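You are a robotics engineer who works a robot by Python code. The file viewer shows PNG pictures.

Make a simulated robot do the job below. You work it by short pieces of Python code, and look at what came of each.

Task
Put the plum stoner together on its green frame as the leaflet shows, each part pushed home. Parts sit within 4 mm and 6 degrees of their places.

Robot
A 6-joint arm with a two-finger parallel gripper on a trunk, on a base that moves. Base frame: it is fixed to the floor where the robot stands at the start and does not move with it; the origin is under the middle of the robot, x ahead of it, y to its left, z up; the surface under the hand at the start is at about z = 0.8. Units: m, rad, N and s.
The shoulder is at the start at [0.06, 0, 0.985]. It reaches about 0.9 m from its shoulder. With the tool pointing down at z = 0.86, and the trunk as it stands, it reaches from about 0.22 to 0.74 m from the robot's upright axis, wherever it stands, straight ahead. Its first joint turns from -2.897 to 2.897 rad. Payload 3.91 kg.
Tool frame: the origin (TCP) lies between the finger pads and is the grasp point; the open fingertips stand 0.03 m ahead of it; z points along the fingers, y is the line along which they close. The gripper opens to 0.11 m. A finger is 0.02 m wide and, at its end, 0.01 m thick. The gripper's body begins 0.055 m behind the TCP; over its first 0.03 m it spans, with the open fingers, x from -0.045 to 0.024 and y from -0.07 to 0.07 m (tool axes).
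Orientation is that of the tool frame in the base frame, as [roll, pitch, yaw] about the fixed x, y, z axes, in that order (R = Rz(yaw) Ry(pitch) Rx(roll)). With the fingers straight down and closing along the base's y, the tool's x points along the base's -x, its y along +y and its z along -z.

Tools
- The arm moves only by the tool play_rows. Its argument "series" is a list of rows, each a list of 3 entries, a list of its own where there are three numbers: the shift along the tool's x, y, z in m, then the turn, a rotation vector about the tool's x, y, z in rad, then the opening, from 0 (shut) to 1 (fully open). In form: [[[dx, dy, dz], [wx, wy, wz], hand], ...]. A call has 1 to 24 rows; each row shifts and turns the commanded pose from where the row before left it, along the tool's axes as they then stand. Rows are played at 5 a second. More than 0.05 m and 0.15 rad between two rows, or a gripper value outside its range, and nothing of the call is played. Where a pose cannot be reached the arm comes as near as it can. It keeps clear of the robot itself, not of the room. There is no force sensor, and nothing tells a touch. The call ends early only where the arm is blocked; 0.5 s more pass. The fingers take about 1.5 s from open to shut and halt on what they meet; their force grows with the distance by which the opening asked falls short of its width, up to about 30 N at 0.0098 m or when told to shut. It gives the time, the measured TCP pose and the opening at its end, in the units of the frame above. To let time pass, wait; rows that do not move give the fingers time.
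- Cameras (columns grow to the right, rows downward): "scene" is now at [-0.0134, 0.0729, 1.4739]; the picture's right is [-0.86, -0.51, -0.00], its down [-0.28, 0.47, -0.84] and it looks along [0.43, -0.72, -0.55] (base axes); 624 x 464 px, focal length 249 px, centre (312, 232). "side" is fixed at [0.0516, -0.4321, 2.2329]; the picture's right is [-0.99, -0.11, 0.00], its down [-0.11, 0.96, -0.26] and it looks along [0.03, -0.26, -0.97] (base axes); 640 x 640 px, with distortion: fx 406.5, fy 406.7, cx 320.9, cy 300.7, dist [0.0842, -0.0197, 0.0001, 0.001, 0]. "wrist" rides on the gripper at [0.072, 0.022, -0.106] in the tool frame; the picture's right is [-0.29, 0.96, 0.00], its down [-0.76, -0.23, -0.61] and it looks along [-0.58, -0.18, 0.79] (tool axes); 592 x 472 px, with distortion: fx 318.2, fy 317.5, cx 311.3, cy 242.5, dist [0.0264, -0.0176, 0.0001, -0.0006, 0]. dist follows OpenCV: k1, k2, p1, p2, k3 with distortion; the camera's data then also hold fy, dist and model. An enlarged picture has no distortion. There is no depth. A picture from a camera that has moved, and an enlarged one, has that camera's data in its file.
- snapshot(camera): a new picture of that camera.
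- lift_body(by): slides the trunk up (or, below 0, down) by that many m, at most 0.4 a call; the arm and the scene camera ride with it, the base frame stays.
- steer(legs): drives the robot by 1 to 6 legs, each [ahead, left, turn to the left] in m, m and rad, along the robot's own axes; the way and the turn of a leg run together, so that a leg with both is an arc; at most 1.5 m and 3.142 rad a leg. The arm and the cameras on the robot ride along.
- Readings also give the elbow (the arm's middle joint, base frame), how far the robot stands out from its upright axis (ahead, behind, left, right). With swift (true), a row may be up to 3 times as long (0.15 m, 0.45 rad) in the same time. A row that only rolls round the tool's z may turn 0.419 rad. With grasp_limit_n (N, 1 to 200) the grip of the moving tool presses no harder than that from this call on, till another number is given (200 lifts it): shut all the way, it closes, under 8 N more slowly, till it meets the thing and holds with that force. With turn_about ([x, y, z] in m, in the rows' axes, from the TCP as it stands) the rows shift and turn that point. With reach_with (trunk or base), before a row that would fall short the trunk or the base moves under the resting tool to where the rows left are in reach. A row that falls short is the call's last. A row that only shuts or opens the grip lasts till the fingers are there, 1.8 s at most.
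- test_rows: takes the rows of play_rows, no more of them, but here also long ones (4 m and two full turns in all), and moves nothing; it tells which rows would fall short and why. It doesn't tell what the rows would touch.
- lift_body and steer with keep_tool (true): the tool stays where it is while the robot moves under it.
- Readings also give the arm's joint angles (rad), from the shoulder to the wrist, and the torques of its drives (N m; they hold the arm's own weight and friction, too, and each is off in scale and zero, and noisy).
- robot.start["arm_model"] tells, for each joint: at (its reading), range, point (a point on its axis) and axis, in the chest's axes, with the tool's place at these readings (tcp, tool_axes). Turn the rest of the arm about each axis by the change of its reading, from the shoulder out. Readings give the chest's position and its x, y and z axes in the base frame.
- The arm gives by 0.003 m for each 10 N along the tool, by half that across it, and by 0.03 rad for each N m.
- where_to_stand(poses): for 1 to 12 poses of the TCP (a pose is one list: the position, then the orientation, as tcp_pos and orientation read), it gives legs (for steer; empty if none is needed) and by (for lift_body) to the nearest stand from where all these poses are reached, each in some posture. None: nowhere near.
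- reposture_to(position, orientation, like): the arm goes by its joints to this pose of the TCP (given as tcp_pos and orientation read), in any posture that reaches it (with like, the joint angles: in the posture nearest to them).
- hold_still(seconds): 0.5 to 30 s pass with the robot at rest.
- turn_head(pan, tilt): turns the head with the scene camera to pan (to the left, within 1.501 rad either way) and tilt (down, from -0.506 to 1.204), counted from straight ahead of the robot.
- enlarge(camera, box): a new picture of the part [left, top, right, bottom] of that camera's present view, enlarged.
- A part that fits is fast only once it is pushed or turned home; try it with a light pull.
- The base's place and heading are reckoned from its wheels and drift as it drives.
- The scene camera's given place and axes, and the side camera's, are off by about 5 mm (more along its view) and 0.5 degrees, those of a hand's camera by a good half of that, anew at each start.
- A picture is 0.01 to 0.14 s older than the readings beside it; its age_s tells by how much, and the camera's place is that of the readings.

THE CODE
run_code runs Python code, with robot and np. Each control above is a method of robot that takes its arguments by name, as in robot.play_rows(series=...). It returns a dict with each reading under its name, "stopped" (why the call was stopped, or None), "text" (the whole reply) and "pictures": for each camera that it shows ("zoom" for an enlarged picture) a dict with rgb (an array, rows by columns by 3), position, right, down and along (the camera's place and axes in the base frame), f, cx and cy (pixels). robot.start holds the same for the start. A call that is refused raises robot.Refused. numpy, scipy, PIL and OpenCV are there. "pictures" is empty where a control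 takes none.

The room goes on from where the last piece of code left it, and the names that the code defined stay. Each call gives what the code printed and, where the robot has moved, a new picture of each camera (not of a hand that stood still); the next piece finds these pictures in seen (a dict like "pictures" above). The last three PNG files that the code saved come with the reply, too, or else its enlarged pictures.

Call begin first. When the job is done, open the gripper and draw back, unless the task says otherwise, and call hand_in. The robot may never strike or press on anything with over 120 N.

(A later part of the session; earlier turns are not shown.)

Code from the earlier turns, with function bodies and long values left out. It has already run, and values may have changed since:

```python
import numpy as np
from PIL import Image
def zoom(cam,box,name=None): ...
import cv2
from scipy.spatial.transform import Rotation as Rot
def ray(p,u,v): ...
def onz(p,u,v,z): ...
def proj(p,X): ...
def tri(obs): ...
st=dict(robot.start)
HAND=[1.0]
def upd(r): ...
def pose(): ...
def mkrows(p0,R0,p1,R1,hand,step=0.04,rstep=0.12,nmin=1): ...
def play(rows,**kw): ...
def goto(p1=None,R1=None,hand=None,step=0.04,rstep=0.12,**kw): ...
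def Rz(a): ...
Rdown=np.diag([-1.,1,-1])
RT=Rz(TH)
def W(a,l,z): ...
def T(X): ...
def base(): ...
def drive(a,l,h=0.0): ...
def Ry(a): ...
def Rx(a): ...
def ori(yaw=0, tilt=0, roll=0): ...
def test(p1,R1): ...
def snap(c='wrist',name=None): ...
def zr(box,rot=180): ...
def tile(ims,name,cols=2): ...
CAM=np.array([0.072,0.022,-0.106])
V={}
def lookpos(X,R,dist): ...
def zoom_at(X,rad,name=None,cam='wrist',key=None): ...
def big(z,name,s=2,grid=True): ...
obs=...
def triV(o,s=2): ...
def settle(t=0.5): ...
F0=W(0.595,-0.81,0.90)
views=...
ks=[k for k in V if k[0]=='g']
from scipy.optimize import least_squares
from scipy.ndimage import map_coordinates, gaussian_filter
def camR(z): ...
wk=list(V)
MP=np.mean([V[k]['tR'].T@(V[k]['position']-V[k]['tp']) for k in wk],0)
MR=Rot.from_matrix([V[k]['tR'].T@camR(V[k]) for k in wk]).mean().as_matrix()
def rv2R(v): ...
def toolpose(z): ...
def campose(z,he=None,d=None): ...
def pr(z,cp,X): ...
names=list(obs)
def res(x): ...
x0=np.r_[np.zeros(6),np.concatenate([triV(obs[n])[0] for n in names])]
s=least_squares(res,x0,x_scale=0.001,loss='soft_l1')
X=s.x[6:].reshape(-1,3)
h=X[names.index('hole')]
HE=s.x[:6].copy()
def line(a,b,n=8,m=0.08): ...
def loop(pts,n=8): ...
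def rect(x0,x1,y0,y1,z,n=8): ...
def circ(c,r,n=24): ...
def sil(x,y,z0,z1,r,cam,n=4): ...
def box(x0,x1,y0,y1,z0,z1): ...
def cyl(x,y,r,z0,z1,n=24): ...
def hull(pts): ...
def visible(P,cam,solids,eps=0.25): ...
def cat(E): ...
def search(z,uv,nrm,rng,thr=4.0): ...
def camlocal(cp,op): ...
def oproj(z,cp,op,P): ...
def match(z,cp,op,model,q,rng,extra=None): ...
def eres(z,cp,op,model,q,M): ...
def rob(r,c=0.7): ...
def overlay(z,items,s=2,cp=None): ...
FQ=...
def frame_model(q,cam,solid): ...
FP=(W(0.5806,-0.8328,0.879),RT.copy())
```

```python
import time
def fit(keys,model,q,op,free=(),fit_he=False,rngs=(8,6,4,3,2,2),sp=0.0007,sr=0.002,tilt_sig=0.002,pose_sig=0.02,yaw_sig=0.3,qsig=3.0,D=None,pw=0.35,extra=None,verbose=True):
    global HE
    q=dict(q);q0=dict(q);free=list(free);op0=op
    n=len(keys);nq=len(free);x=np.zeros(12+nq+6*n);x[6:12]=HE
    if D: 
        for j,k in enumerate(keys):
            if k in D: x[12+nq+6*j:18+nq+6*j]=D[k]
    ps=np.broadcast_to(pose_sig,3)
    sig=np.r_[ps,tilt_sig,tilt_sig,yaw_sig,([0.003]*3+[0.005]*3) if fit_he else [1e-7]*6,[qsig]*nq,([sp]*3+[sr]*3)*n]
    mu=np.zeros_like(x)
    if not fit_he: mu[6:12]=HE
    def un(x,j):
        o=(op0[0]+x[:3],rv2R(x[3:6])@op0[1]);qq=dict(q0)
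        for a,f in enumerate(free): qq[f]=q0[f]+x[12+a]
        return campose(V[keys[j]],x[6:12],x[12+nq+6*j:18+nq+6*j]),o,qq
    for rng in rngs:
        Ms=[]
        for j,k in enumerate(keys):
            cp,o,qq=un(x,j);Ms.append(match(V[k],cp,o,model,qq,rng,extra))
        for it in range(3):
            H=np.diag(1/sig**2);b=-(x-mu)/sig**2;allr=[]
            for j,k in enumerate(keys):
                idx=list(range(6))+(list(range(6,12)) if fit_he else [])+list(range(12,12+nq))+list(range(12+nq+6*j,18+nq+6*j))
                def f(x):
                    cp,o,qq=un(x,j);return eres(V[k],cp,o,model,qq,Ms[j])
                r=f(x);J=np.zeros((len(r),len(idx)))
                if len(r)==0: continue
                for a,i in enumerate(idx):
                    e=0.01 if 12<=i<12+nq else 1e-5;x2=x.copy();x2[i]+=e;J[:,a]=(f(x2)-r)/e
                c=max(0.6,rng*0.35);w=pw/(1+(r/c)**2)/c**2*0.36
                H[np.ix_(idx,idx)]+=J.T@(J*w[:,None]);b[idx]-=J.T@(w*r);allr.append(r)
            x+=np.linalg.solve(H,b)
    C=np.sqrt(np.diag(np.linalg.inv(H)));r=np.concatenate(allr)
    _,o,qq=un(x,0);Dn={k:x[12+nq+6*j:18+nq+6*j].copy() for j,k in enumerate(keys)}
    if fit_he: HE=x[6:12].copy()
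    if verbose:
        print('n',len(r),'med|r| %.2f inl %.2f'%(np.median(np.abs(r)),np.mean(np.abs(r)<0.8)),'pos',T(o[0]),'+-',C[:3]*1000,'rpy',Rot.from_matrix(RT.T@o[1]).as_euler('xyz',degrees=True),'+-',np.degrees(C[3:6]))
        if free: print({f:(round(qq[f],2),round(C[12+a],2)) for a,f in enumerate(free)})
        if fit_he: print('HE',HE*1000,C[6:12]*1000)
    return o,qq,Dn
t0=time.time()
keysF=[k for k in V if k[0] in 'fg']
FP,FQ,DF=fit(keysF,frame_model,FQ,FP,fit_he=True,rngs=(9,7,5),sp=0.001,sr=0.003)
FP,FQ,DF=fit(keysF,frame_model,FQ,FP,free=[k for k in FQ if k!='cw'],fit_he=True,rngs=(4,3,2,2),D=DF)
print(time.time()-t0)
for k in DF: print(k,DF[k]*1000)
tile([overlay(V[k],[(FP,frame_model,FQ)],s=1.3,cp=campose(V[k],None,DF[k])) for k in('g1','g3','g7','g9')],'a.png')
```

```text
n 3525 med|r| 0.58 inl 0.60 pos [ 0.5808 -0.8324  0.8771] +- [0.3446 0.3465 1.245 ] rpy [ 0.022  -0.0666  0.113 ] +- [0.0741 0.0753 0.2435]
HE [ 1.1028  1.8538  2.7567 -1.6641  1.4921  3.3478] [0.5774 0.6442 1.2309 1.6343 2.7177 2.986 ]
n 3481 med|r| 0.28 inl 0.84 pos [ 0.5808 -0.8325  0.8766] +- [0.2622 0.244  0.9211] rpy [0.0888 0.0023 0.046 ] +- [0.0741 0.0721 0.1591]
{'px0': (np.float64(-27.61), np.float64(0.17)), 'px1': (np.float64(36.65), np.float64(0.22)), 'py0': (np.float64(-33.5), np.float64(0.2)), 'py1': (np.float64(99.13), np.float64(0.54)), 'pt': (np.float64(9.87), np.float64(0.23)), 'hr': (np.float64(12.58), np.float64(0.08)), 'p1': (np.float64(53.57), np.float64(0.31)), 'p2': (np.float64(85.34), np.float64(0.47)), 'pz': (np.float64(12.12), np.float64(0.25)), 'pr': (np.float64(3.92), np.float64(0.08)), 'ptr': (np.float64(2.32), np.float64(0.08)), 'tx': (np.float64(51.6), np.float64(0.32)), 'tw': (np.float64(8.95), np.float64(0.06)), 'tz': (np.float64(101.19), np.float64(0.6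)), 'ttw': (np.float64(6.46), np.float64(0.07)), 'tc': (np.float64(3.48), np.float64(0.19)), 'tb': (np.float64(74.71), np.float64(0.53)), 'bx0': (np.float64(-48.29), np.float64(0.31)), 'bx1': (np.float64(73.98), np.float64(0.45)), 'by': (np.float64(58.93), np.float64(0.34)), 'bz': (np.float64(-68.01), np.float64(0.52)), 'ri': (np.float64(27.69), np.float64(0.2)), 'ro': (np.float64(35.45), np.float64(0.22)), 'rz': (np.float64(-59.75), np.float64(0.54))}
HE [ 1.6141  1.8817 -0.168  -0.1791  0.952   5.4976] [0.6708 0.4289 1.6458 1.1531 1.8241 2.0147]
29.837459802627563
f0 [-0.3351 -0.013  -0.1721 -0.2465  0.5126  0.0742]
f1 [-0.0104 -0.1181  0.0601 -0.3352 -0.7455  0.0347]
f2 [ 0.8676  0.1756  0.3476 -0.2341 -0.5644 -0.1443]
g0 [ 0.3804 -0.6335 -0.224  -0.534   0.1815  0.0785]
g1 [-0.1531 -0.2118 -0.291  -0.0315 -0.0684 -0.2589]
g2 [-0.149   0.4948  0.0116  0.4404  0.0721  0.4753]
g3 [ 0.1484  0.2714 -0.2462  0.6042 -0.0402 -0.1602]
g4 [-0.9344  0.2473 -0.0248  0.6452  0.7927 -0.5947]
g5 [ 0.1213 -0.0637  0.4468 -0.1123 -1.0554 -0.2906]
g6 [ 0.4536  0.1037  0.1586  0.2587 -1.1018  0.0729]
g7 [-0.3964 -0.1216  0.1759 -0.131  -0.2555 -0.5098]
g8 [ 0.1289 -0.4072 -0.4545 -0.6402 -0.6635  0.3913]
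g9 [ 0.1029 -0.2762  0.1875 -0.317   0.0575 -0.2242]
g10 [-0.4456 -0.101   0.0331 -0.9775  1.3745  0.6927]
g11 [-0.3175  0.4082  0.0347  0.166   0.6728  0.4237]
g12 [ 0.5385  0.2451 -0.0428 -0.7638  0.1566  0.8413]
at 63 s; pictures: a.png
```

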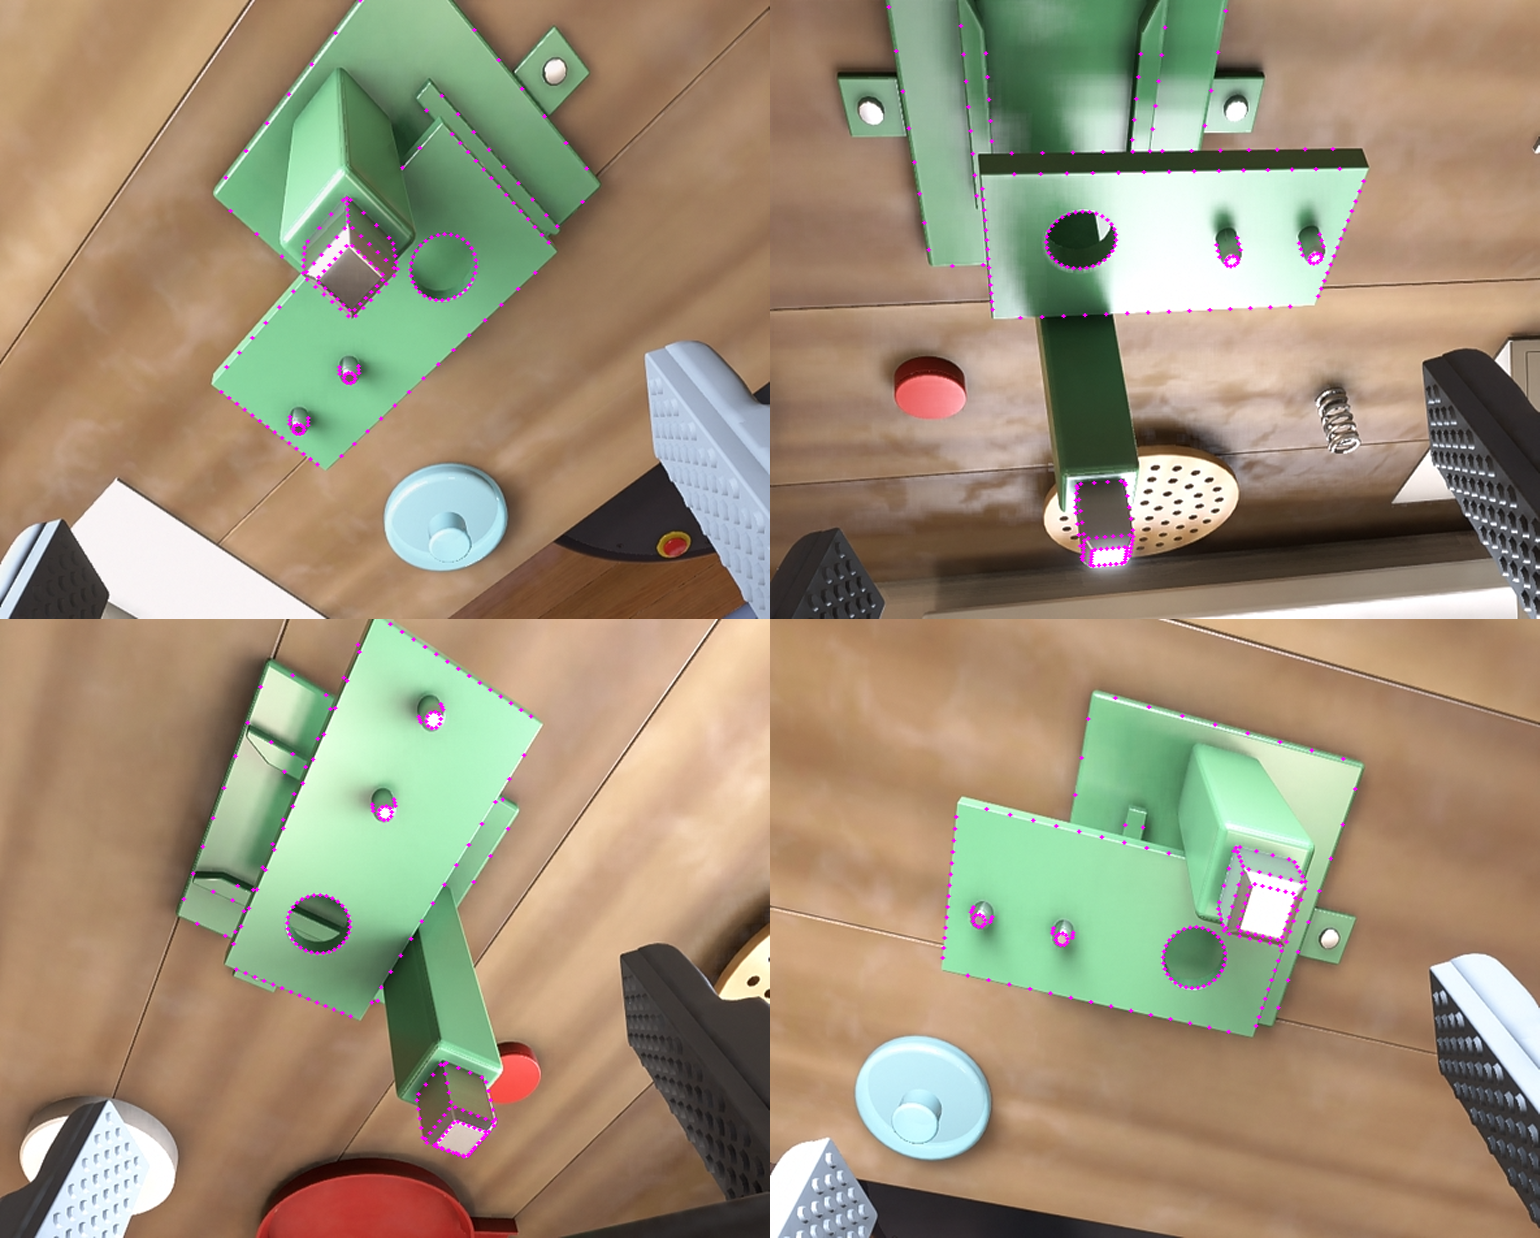

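```python
FP,FQ,DF=fit(keysF,frame_model,FQ,FP,free=[k for k in FQ if k!='cw'],fit_he=True,rngs=(2,2),D=DF,sp=0.00045,sr=0.001,tilt_sig=0.001)
def goto(p1=None,R1=None,hand=None,step=0.04,rstep=0.12,quiet=False,**kw):
    p0,R0=pose()
    if p1 is None:p1=p0
    if R1 is None:R1=R0
    p1=np.array(p1,float)
    if hand is not None: HAND[0]=hand
    r=play(mkrows(p0,R0,p1,R1,HAND[0],step,rstep),**kw)
    p,R=pose(); e=T(p-p1)*1000; er=np.degrees(T(Rot.from_matrix(R@R1.T).as_rotvec()))
    bad=np.linalg.norm(e)>8 or np.linalg.norm(er)>2 or r.get('stopped')
    if not quiet or bad: print('at',T(p),'err',e.round(1),'rot',er.round(2),'open',st['opening'])
    if bad: print(r['text']); raise RuntimeError('move fell short')
    return r
goto(W(0.45,-0.83,1.18),ori(0,0))
drive(0.0,-0.10)
```

```text
n 3475 med|r| 0.27 inl 0.85 pos [ 0.5807 -0.8326  0.8763] +- [0.1796 0.1627 0.6138] rpy [ 0.1042  0.0189 -0.0062] +- [0.045  0.0442 0.1307]
{'px0': (np.float64(-27.74), np.float64(0.15)), 'px1': (np.float64(36.83), np.float64(0.2)), 'py0': (np.float64(-33.66), np.float64(0.17)), 'py1': (np.float64(99.6), np.float64(0.46)), 'pt': (np.float64(9.91), np.float64(0.23)), 'hr': (np.float64(12.64), np.float64(0.07)), 'p1': (np.float64(53.83), np.float64(0.27)), 'p2': (np.float64(85.73), np.float64(0.4)), 'pz': (np.float64(12.21), np.float64(0.25)), 'pr': (np.float64(3.95), np.float64(0.08)), 'ptr': (np.float64(2.3), np.float64(0.08)), 'tx': (np.float64(51.81), np.float64(0.26)), 'tw': (np.float64(8.98), np.float64(0.05)), 'tz': (np.float64(101.63), np.float64(0.52)), 'ttw': (np.float64(6.49), np.float64(0.07)), 'tc': (np.float64(3.6), np.float64(0.19)), 'tb': (np.float64(73.9), np.float64(0.43)), 'bx0': (np.float64(-48.49), np.float64(0.27)), 'bx1': (np.float64(74.31), np.float64(0.38)), 'by':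 (np.float64(59.2), np.float64(0.3)), 'bz': (np.float64(-68.24), np.float64(0.48)), 'ri': (np.float64(27.82), np.float64(0.18)), 'ro': (np.float64(35.62), np.float64(0.2)), 'rz': (np.float64(-60.05), np.float64(0.5))}
HE [ 2.2282  2.1122 -1.2735 -0.6155  0.4391  6.3542] [0.5595 0.3404 1.389  0.9757 1.449  1.6086]
at [ 0.4501 -0.8292  1.1797] err [ 0.1  0.8 -0.3] rot [-0.15  0.   -0.09] open 0.1101
base [-0.0093 -0.103   0.014 ] tcp [ 0.4456 -0.092   1.1798]
at 69 s; pictures: scene, wrist, side
```

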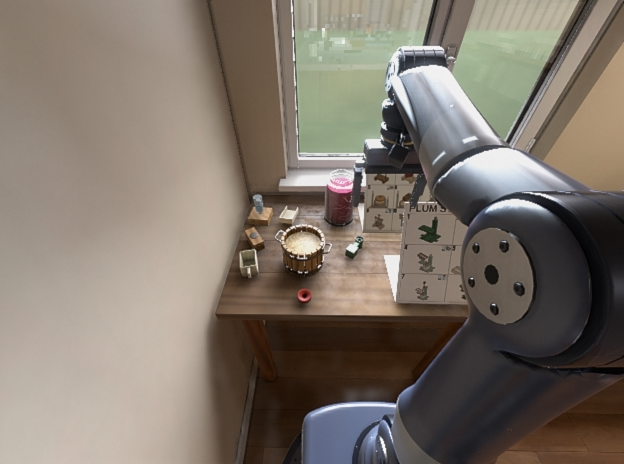

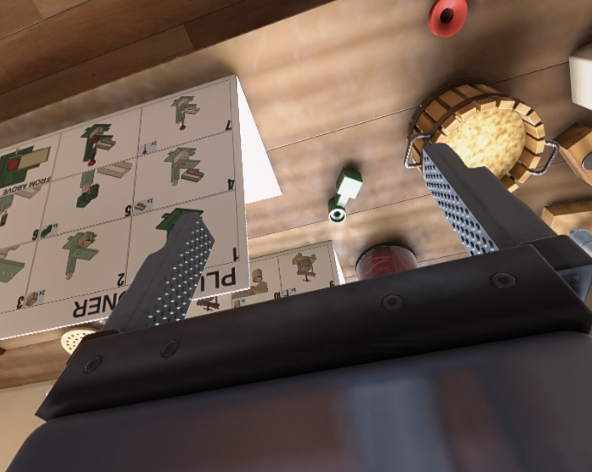

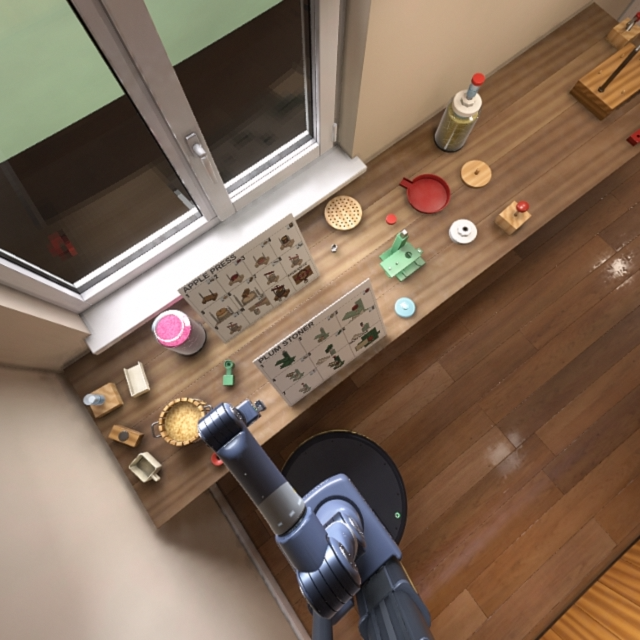

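```python
def survey(X,views,pre,rad,dry=False):
    ks=[]
    for k,(yaw,tilt,roll,dist) in enumerate(views):
        R=ori(yaw,tilt,roll); P=lookpos(X,R,dist)
        if dry: print(k,T(P),T(P+R@CAM)); continue
        goto(P,R); settle(); zoom_at(X,rad,key=pre+str(k)); ks.append(pre+str(k))
    return ks
B0=W(0.55,0.28,0.83)
vb=[(35,30,0,0.36),(90,25,0,0.34),(120,20,0,0.34)]
survey(B0,vb,'b',0.08,dry=True)
ks=survey(B0,vb,'b',0.075)
for i,k in enumerate(ks): big(V[k],'v%d.png'%i)
```

```text
0 [0.4256 0.1959 1.0158] [0.3185 0.1478 1.0716]
1 [0.5489 0.1602 1.0136] [0.5269 0.0501 1.0792]
2 [0.6007 0.1899 1.0233] [0.6336 0.0889 1.0983]
at [0.4257 0.1961 1.016 ] err [0.1 0.1 0.2] rot [-0.26  0.07  0.1 ] open 0.1101
at [0.5469 0.1594 1.0112] err [-2.  -0.8 -2.4] rot [-0.13 -0.03 -0.2 ] open 0.1101
at [0.6037 0.1922 1.0234] err [3.  2.3 0.1] rot [0.17 0.26 0.23] open 0.1101
at 77 s; pictures: scene, wrist, side, v0.png, v1.png, v2.png
```

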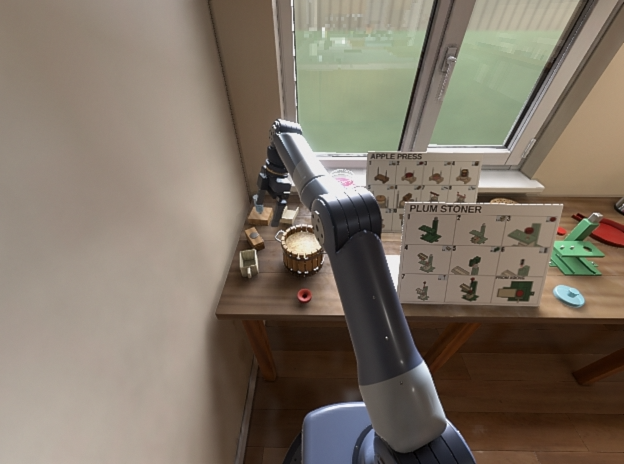

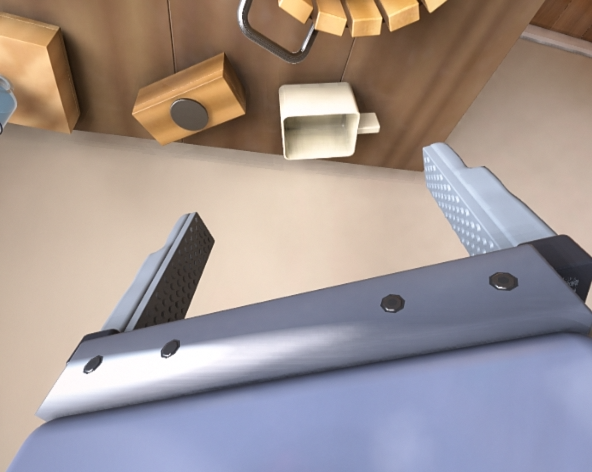

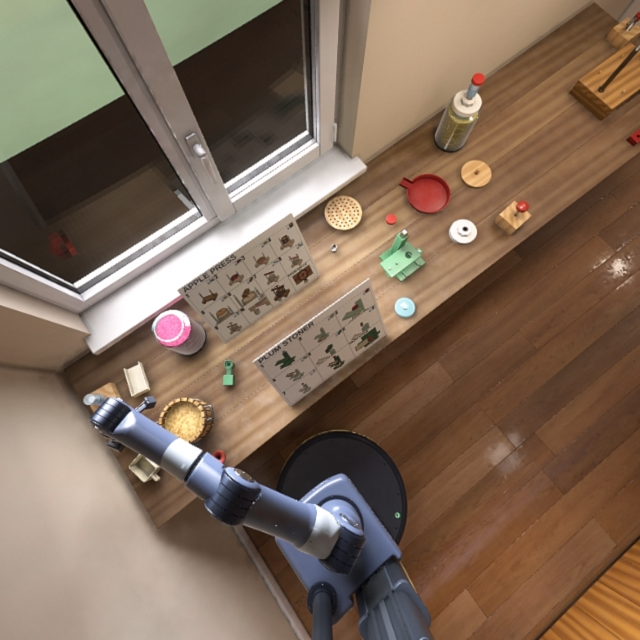

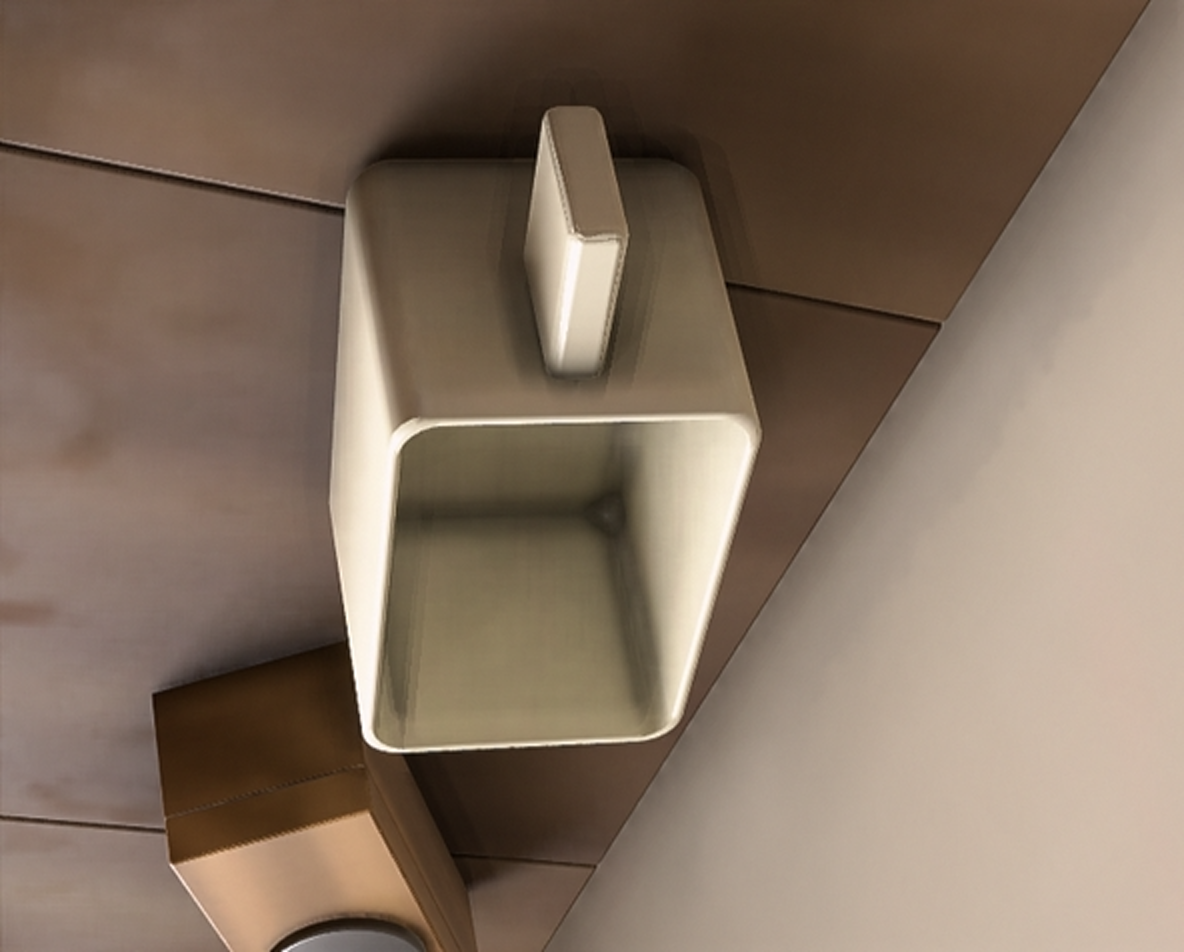

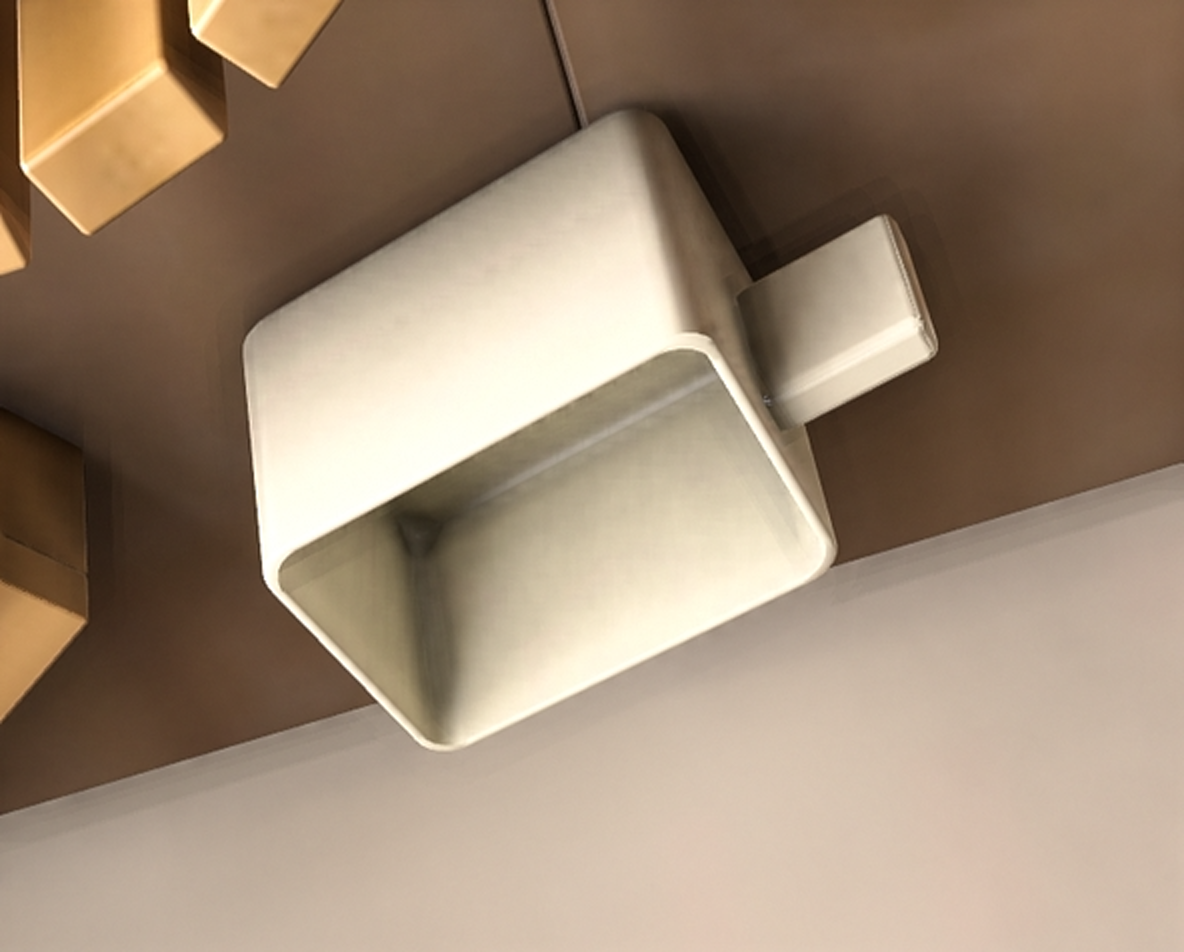

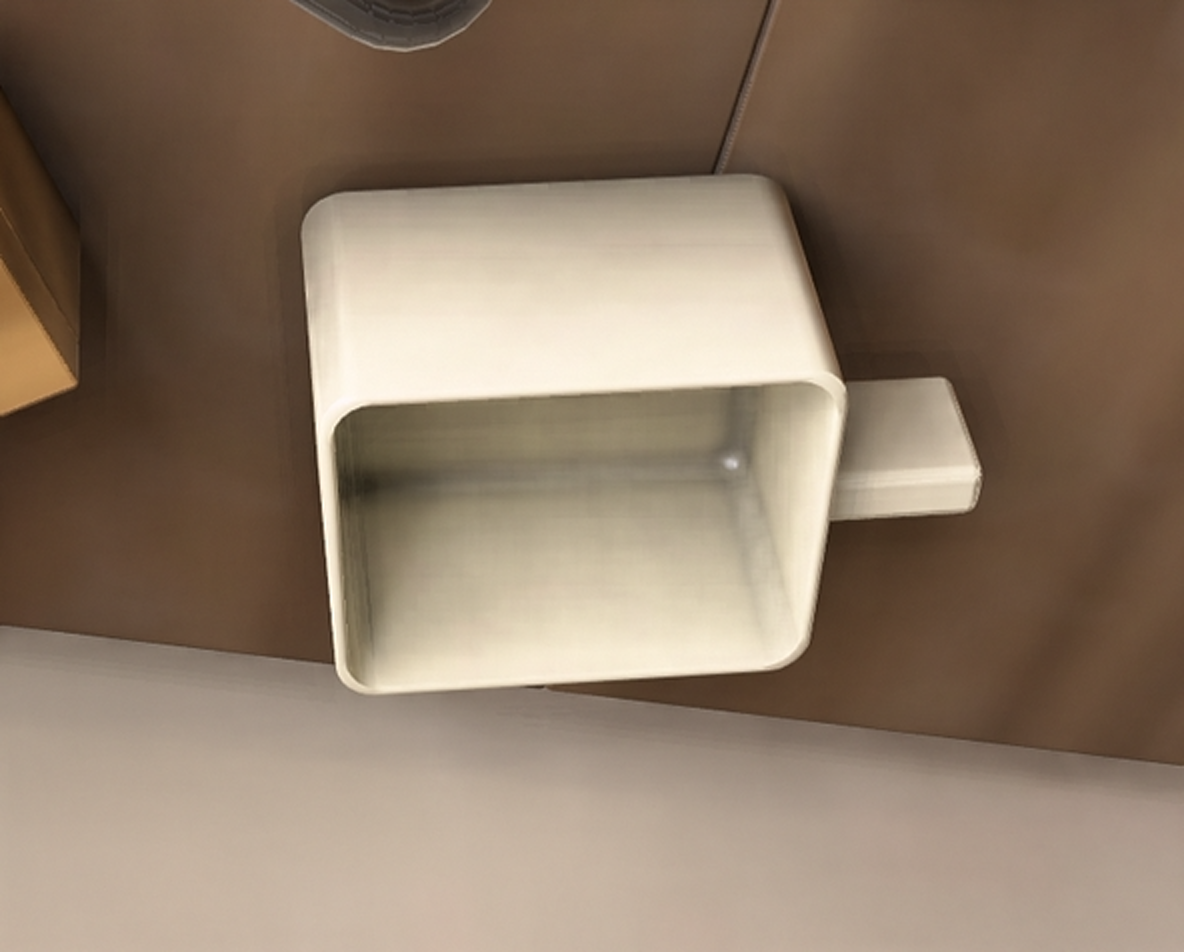

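```python
def cray(z,u,v,d=None):
    cp=campose(z,None,d);dd=cp[1]@np.array([(u-z['cx'])/z['f'],(v-z['cy'])/z['f'],1]);return cp[0],dd/np.linalg.norm(dd)
def tri2(o,s=2):
    A=np.zeros((3,3));b=np.zeros(3);rs=[]
    for k,(u,v) in o.items():
        p,d=cray(V[k],u/s,v/s);M=np.eye(3)-np.outer(d,d);A+=M;b+=M@p;rs.append((p,M))
    X=np.linalg.solve(A,b);return X,np.array([np.linalg.norm(M@(X-p)) for p,M in rs])*1000
def onz2(k,u,v,z,s=2):
    o,d=cray(V[k],u/s,v/s);return o+d*(z-o[2])/d[2]
for n,o in dict(rimFR={'b0':(398,424),'b1':(700,336),'b2':(836,380)},rimFL={'b0':(754,420),'b1':(834,556),'b2':(798,662)},rimBR={'b0':(369,745),'b1':(268,575),'b2':(328,410)},rimBL={'b0':(674,732),'b1':(440,749),'b2':(346,688)},
   hTop={'b0':(598,236),'b1':(928,336),'b2':(978,490)},hBotR={'b0':(547,108),'b1':(884,215),'b2':(946,378)},edge={'b0':(942,324),'b2':(548,689)}).items():
    X,e=tri2(o);print(n,T(X),e)
print(T(onz2('b0',942,324,0.8)),T(onz2('b0',597,866,0.8)),T(onz2('b1',0,815,0.8)),T(onz2('b1',1183,463,0.8)))
zoom('scene',[200,290,330,464],'a.png'); zoom('scene',[190,90,340,260],'b.png'); zs=zoom('side',[20,300,260,640],'c.png')
```

```text
rimFR [0.5262 0.2424 0.8494] [0.6692 0.3237 0.683 ]
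rimFL [0.515  0.2891 0.8498] [0.195  0.9339 0.7876]
rimBR [0.5928 0.258  0.85  ] [1.0176 0.466  0.5725]
rimBL [0.5821 0.3061 0.8487] [0.4312 0.6435 0.277 ]
hTop [0.4964 0.2598 0.8434] [0.0683 0.3926 0.4527]
hBotR [0.4973 0.2572 0.8206] [0.3326 0.2697 0.5264]
edge [0.5346 0.3429 0.8004] [0.2986 0.2986]
[0.5348 0.3428 0.8   ] [0.6876 0.343  0.8   ] [0.6794 0.3427 0.8   ] [0.4512 0.343  0.8   ]
at 77 s; pictures: a.png, b.png, c.png
```

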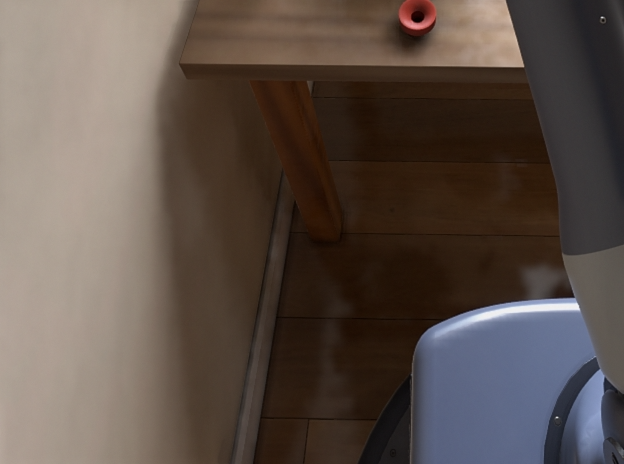

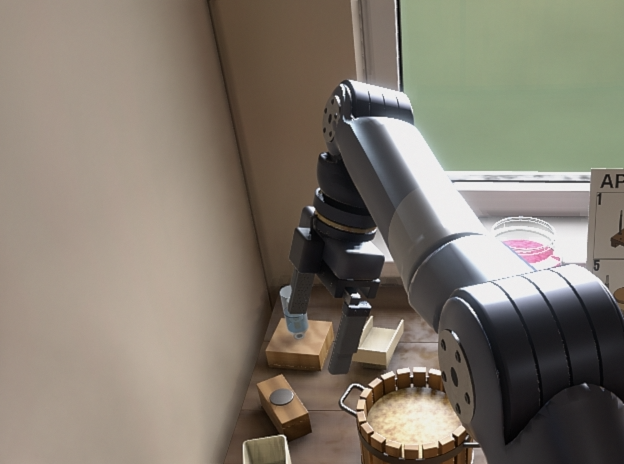

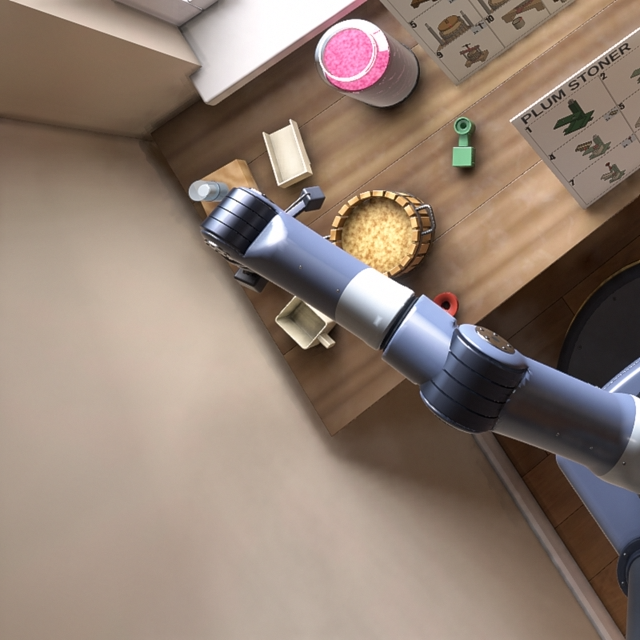

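```python
za=zoom('scene',[200,290,330,464]); zb=zoom('scene',[190,90,340,260])
print('baseboard',T(onz(za,252,463,0)),T(onz(za,297,205,0)), T(onz(zs,490,433,0)),T(onz(zs,640,633,0)))
def plane(p,a,b):
    o,d1=ray(p,*a);_,d2=ray(p,*b);n=np.cross(d1,d2);n/=np.linalg.norm(n);return n,n@o
n1,c1=plane(zs,(0,117),(142,137));n2,c2=plane(zb,(209,0),(272,288))
for zz in(0.85,1.1): print(T(np.linalg.solve(np.array([n1,n2,[0,0,1]]),[c1,c2,zz])))
BQ=dict(L=36.0,Wd=26.0,h=50.0,t=2.3,hx=-58,hw=4.0,h0=20,h1=44,Lb=36.0,Wb=26.0)
def bin_model(g,cam,solid):
    L,Wd,h,t=g['L'],g['Wd'],g['h'],g['t'];c=6;E=[]
    for (l,w,z) in((L,Wd,h),(L-t,Wd-t,h),(g['Lb'],g['Wb'],0.3)):
        for s in(-1,1): E+=[line((-l+c,s*w,z),(l-c,s*w,z),12),line((s*l,-w+c,z),(s*l,w-c,z),10)]
    hx,hw,h0,h1=g['hx'],g['hw'],g['h0'],g['h1']
    for s in(-1,1):
        E+=[line((hx+1,s*hw,h1),(-L,s*hw,h1),6),line((hx+1,s*hw,h0),(-L,s*hw,h0),6),line((hx,s*hw,h0+1),(hx,s*hw,h1-1),6)]
    E+=[line((hx,-hw+1,h1),(hx,hw-1,h1),3),line((hx,-hw+1,h0),(hx,hw-1,h0),3)]
    So=[box(-L,L,-Wd,Wd,0,h),box(hx,-L,-hw,hw,h0,h1)] if solid else []
    return E,So
BP=(W(0.5542,0.2739,0.80),RT@Rz(np.radians(13.6)))
kb=['b0','b1','b2']
BP,BQ,DB=fit(kb,bin_model,BQ,BP,free=list(BQ),rngs=(8,6,4,3,2),sp=0.00045,sr=0.001,pose_sig=(0.02,0.02,0.0007))
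tile([overlay(V[k],[(BP,bin_model,BQ)],s=1.3,cp=campose(V[k],None,DB[k])) for k in kb],'a.png')
```

```text
baseboard [0.1158 0.3511 0.    ] [0.5016 0.3434 0.    ] [0.1684 0.3659 0.    ] [-0.4045  0.3329  0.    ]
[1.0116 0.3642 0.85  ]
[1.0115 0.3676 1.1   ]
n 418 med|r| 0.28 inl 0.87 pos [0.5541 0.2744 0.8006] +- [0.4196 0.3602 0.5104] rpy [-0.0208  0.0977 13.5004] +- [0.1066 0.097  0.1425]
{'L': (np.float64(35.84), np.float64(0.1)), 'Wd': (np.float64(25.05), np.float64(0.1)), 'h': (np.float64(48.94), np.float64(0.34)), 't': (np.float64(0.0), np.float64(0.09)), 'hx': (np.float64(-59.39), np.float64(0.19)), 'hw': (np.float64(4.02), np.float64(0.11)), 'h0': (np.float64(20.17), np.float64(0.49)), 'h1': (np.float64(41.33), np.float64(0.42)), 'Lb': (np.float64(35.79), np.float64(0.2)), 'Wb': (np.float64(25.79), np.float64(0.27))}
at 77 s; pictures: a.png
```

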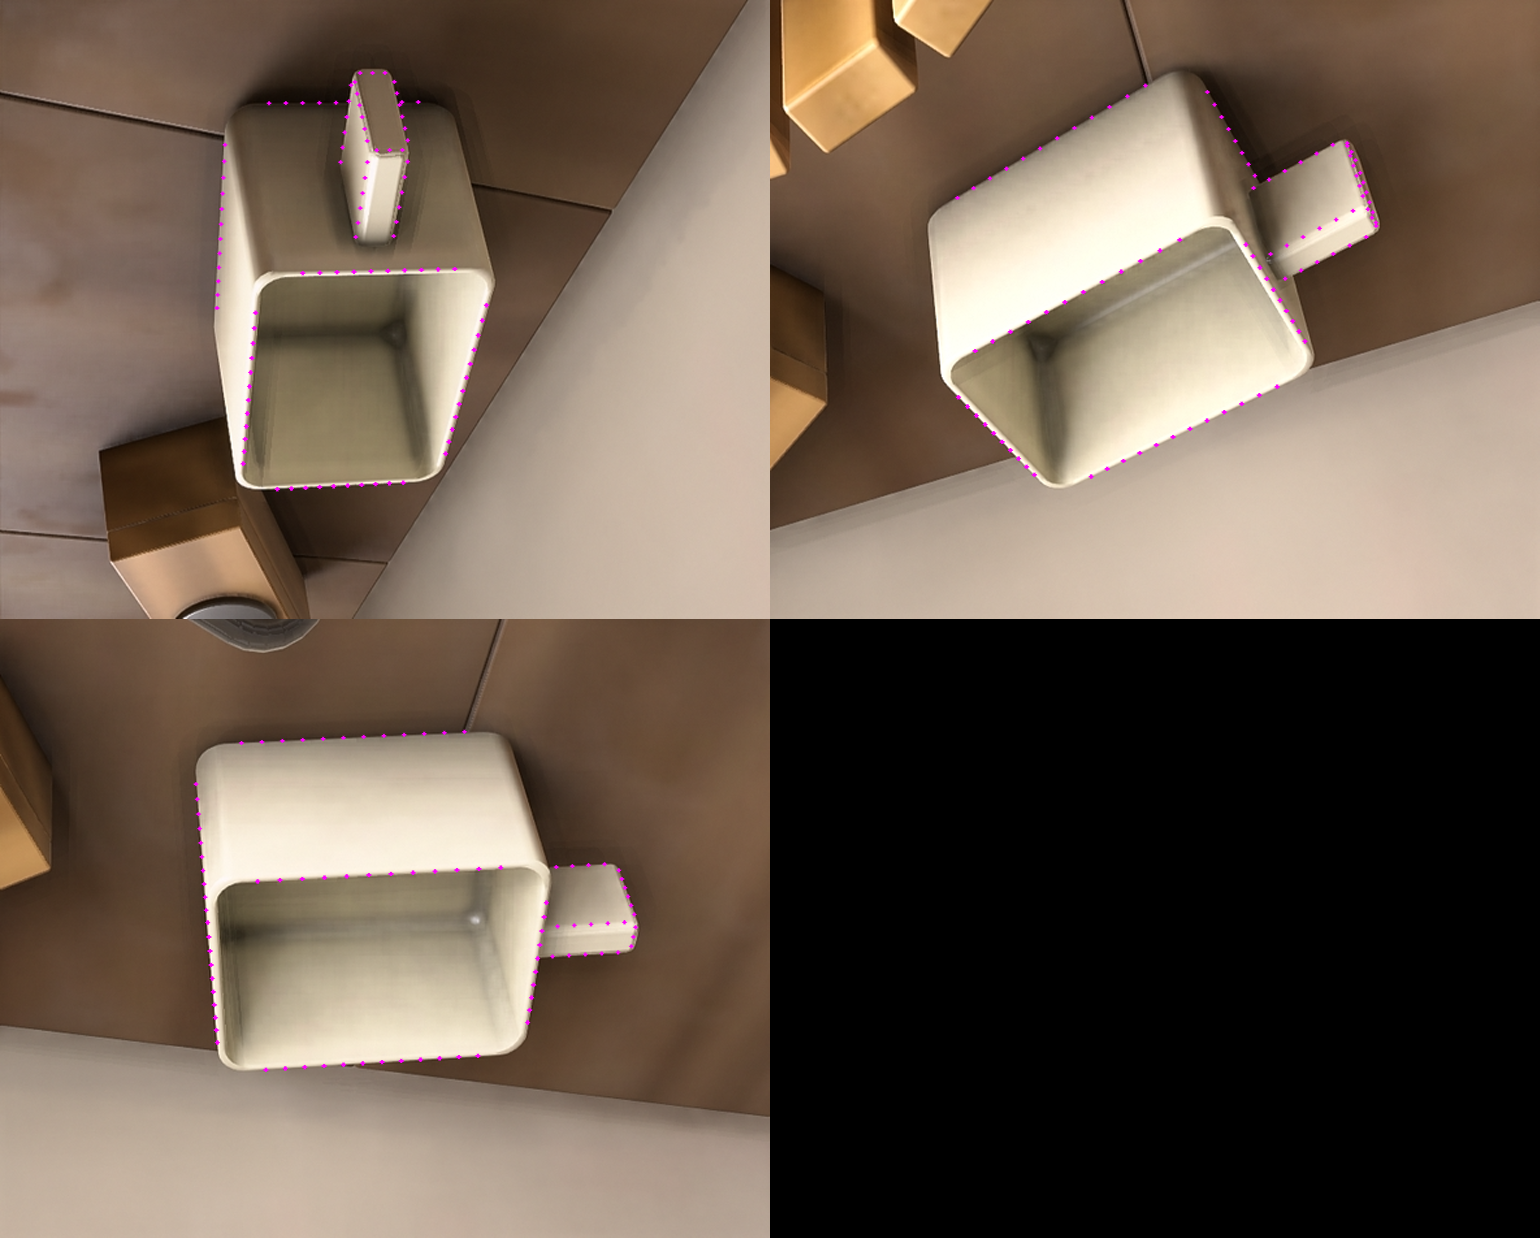

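```python
def grip(v,**kw):
    HAND[0]=v; r=upd(robot.play_rows(series=[[[0,0,0],[0,0,0],float(v)],[[0,0,0],[0,0,0],float(v)]],**kw)); print('opening',st['opening']); return r
def fing_model(g,cam,solid):
    E=[];So=[]
    for s in(-1,1):
        y=s*g['o']/2;w=g['w'];zt=g['zt']
        E+=[line((-w,y,zt),(w,y,zt),8),line((w,y,zt),(w,y,-30),12),line((-w,y,zt),(-w,y,-30),12)]
        So+=[box(-w,w,min(y,y+s*10),max(y,y+s*10),-55,zt)]
    return E,So
def toolop(z): 
    campose(z); return z['tpose']
goto(W(0.50,0.19,1.03),ori(60,25)); goto(W(0.42,0.22,0.95),ori(13.5,30))
ims=[]
for v in(1.0,0.35):
    grip(v); settle(); tp,tR=pose(); z=zoom_at(tp+tR[:,2]*0.01,0.065 if v>0.5 else 0.04,key='h%d'%(v*100)); z['o']=st['opening']*1000
    ims.append(overlay(z,[(toolop(z),fing_model,dict(o=z['o'],w=10,zt=30))]))
ims[0].save('a.png');ims[1].save('b.png')
```

```text
at [0.4956 0.189  1.0312] err [-4.4 -1.   1.2] rot [ 0.17 -0.13  0.01] open 0.1101
at [0.4209 0.218  0.9497] err [ 0.9 -2.  -0.3] rot [-0.29 -0.21 -0.2 ] open 0.1101
opening 0.1101
opening 0.0387
at 85 s; pictures: scene, wrist, side, a.png, b.png
```

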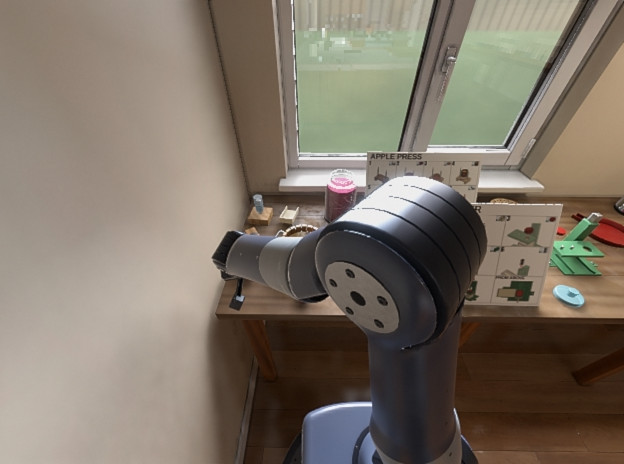

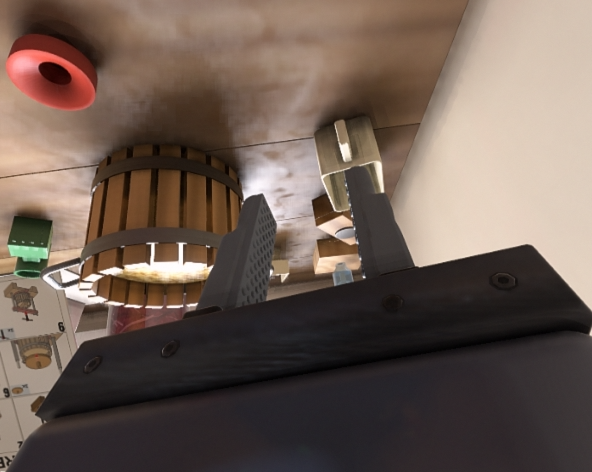

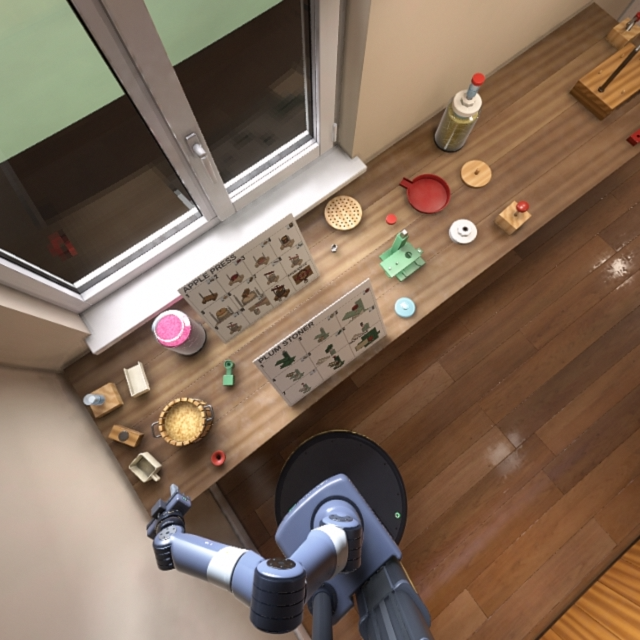

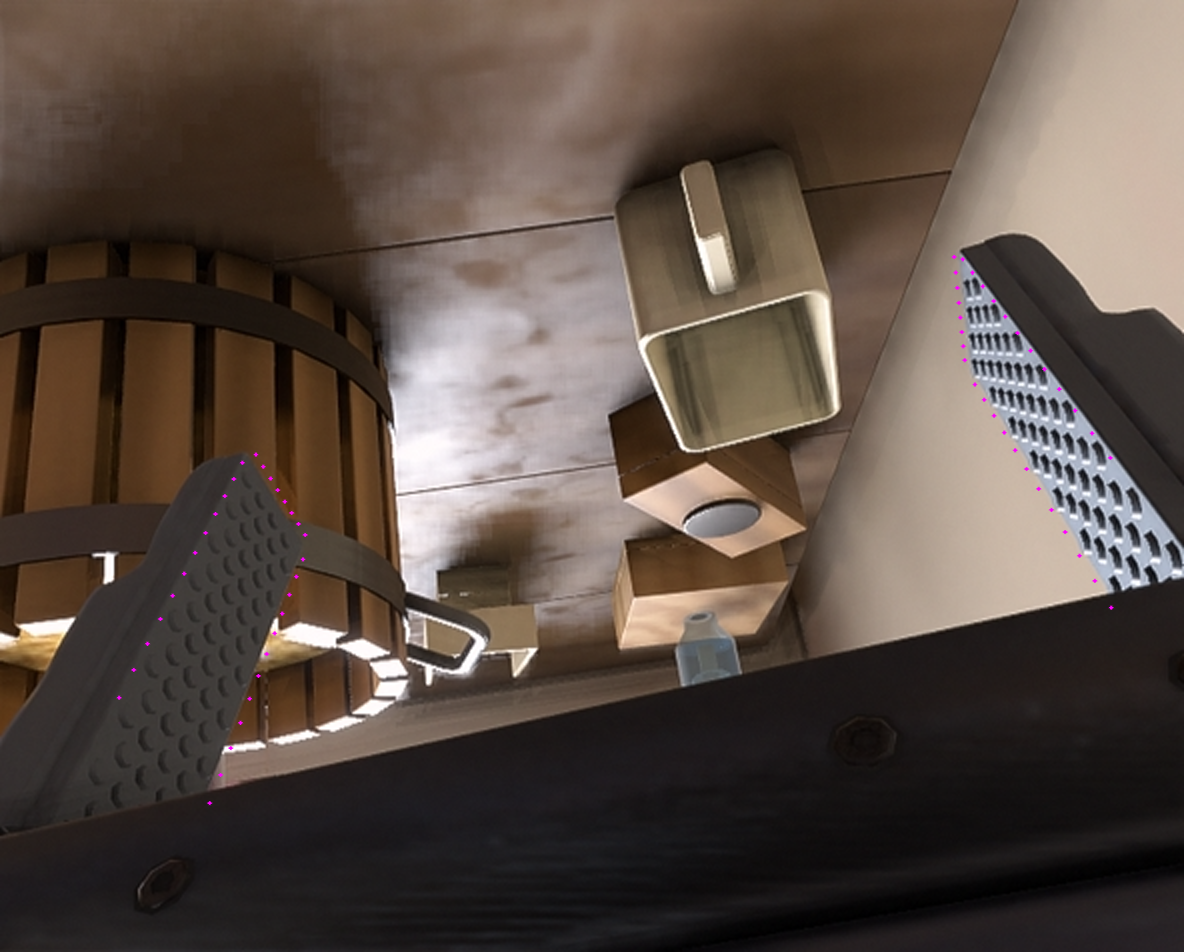

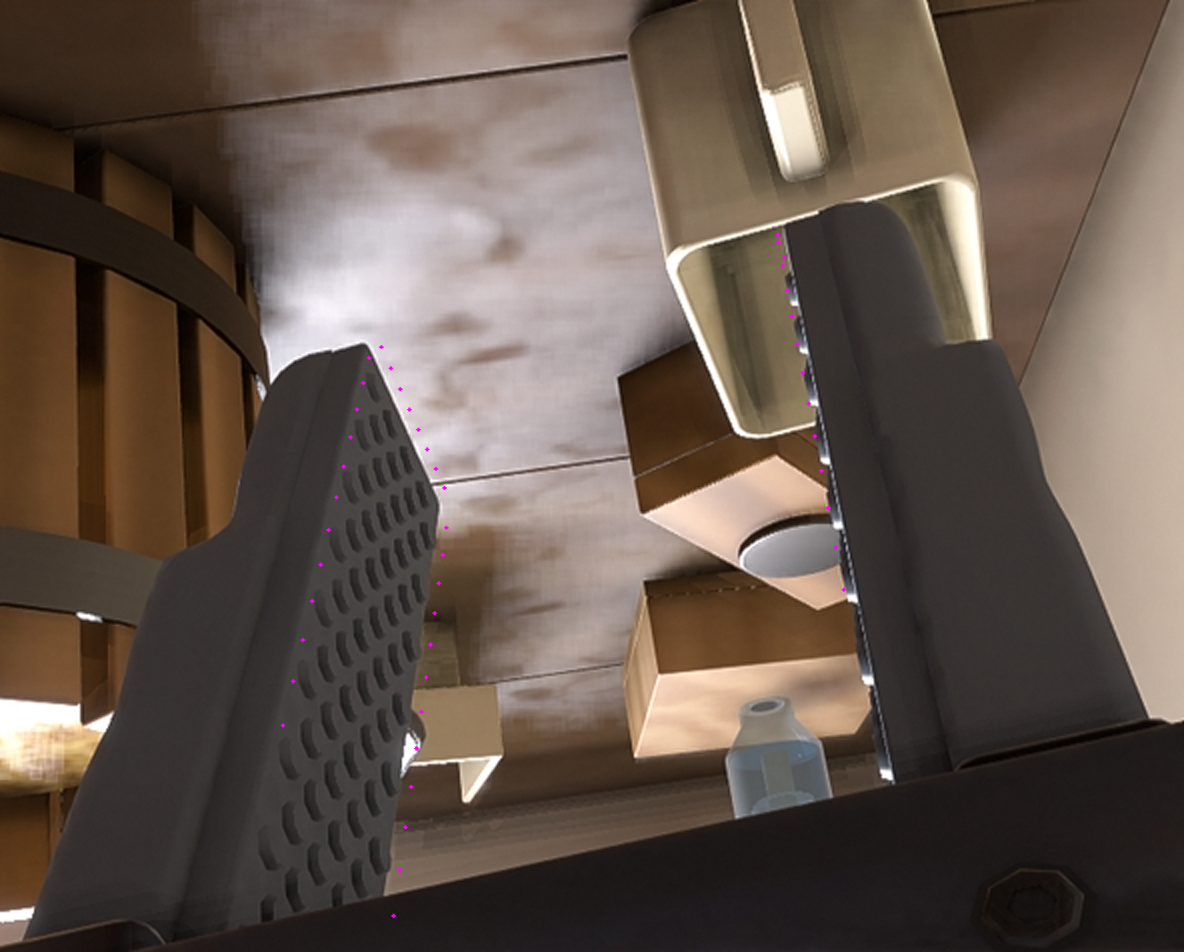

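```python
def O(op,x,y,z): return op[0]+op[1]@np.array([x,y,z])/1000
def Lc(op,X): return op[1].T@(np.array(X)-op[0])*1000
def flat(op):
    y=np.arctan2(op[1][1,0],op[1][0,0]); return (op[0].copy(),Rz(y))
def rel(op,yaw=0,tilt=0,roll=0): return flat(op)[1]@Rz(np.radians(yaw))@Ry(-np.radians(tilt))@Rdown@Rz(np.radians(roll))
def fine(P,R,n=2,tol=0.0009,rtol=0.25,**kw):
    for i in range(n):
        settle(); p,Rc=pose()
        if np.linalg.norm(p-P)<tol and np.degrees(Rot.from_matrix(Rc@R.T).magnitude())<rtol: break
        goto(P,R,quiet=True,**kw)
    settle(); p,Rc=pose(); print('fine',T(p),'err',(T(p-P)*1000).round(1),np.degrees(T(Rot.from_matrix(Rc@R.T).as_rotvec())).round(2))
Rg=rel(BP,0,20); tip=O(BP,-48.5,0,17); Pg=tip-Rg[:,2]*0.03
goto(Pg-Rg[:,2]*0.055,Rg); fine(Pg-Rg[:,2]*0.055,Rg)
z=zoom_at(O(BP,-20,0,30),0.06,key='b3')
BP,BQ,DB=fit(kb+['b3'],bin_model,BQ,BP,rngs=(4,3,2),sp=0.00045,sr=0.001,pose_sig=(0.02,0.02,0.0007)); print(DB['b3']*1000)
Rg=rel(BP,0,20); tip=O(BP,-48.5,0,17); Pg=tip-Rg[:,2]*0.03
goto(Pg,Rg,step=0.012); fine(Pg,Rg)
z=zoom_at(O(BP,-30,0,30),0.06,key='b4'); overlay(z,[(BP,bin_model,BQ)]).save('a.png')
print(st['joint angles'])
```

```text
at [0.4788 0.2582 0.8986] err [0.1 1.9 1.1] rot [0.36 0.03 0.  ] open 0.0387
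fine [0.4781 0.2573 0.8985] err [-0.7  1.   1. ] [0.   0.12 0.06]
n 528 med|r| 0.28 inl 0.86 pos [0.554  0.2742 0.8007] +- [0.294  0.278  0.2782] rpy [-0.0339  0.155  13.4913] +- [0.0841 0.0794 0.0957]
[ 0.2459  0.0957  0.0209 -0.0285 -0.0461  0.1811]
at [0.4969 0.2601 0.8447] err [ 0.  -0.4 -1.4] rot [-0.19 -0.28 -0.04] open 0.0387
fine [0.4966 0.2598 0.8457] err [-0.3 -0.6 -0.4] [0.19 0.05 0.12]
[-0.726, 0.829, 0.0, 1.339, -0.26, 0.679, 0.682]
at 93 s; pictures: scene, wrist, side, a.png
```

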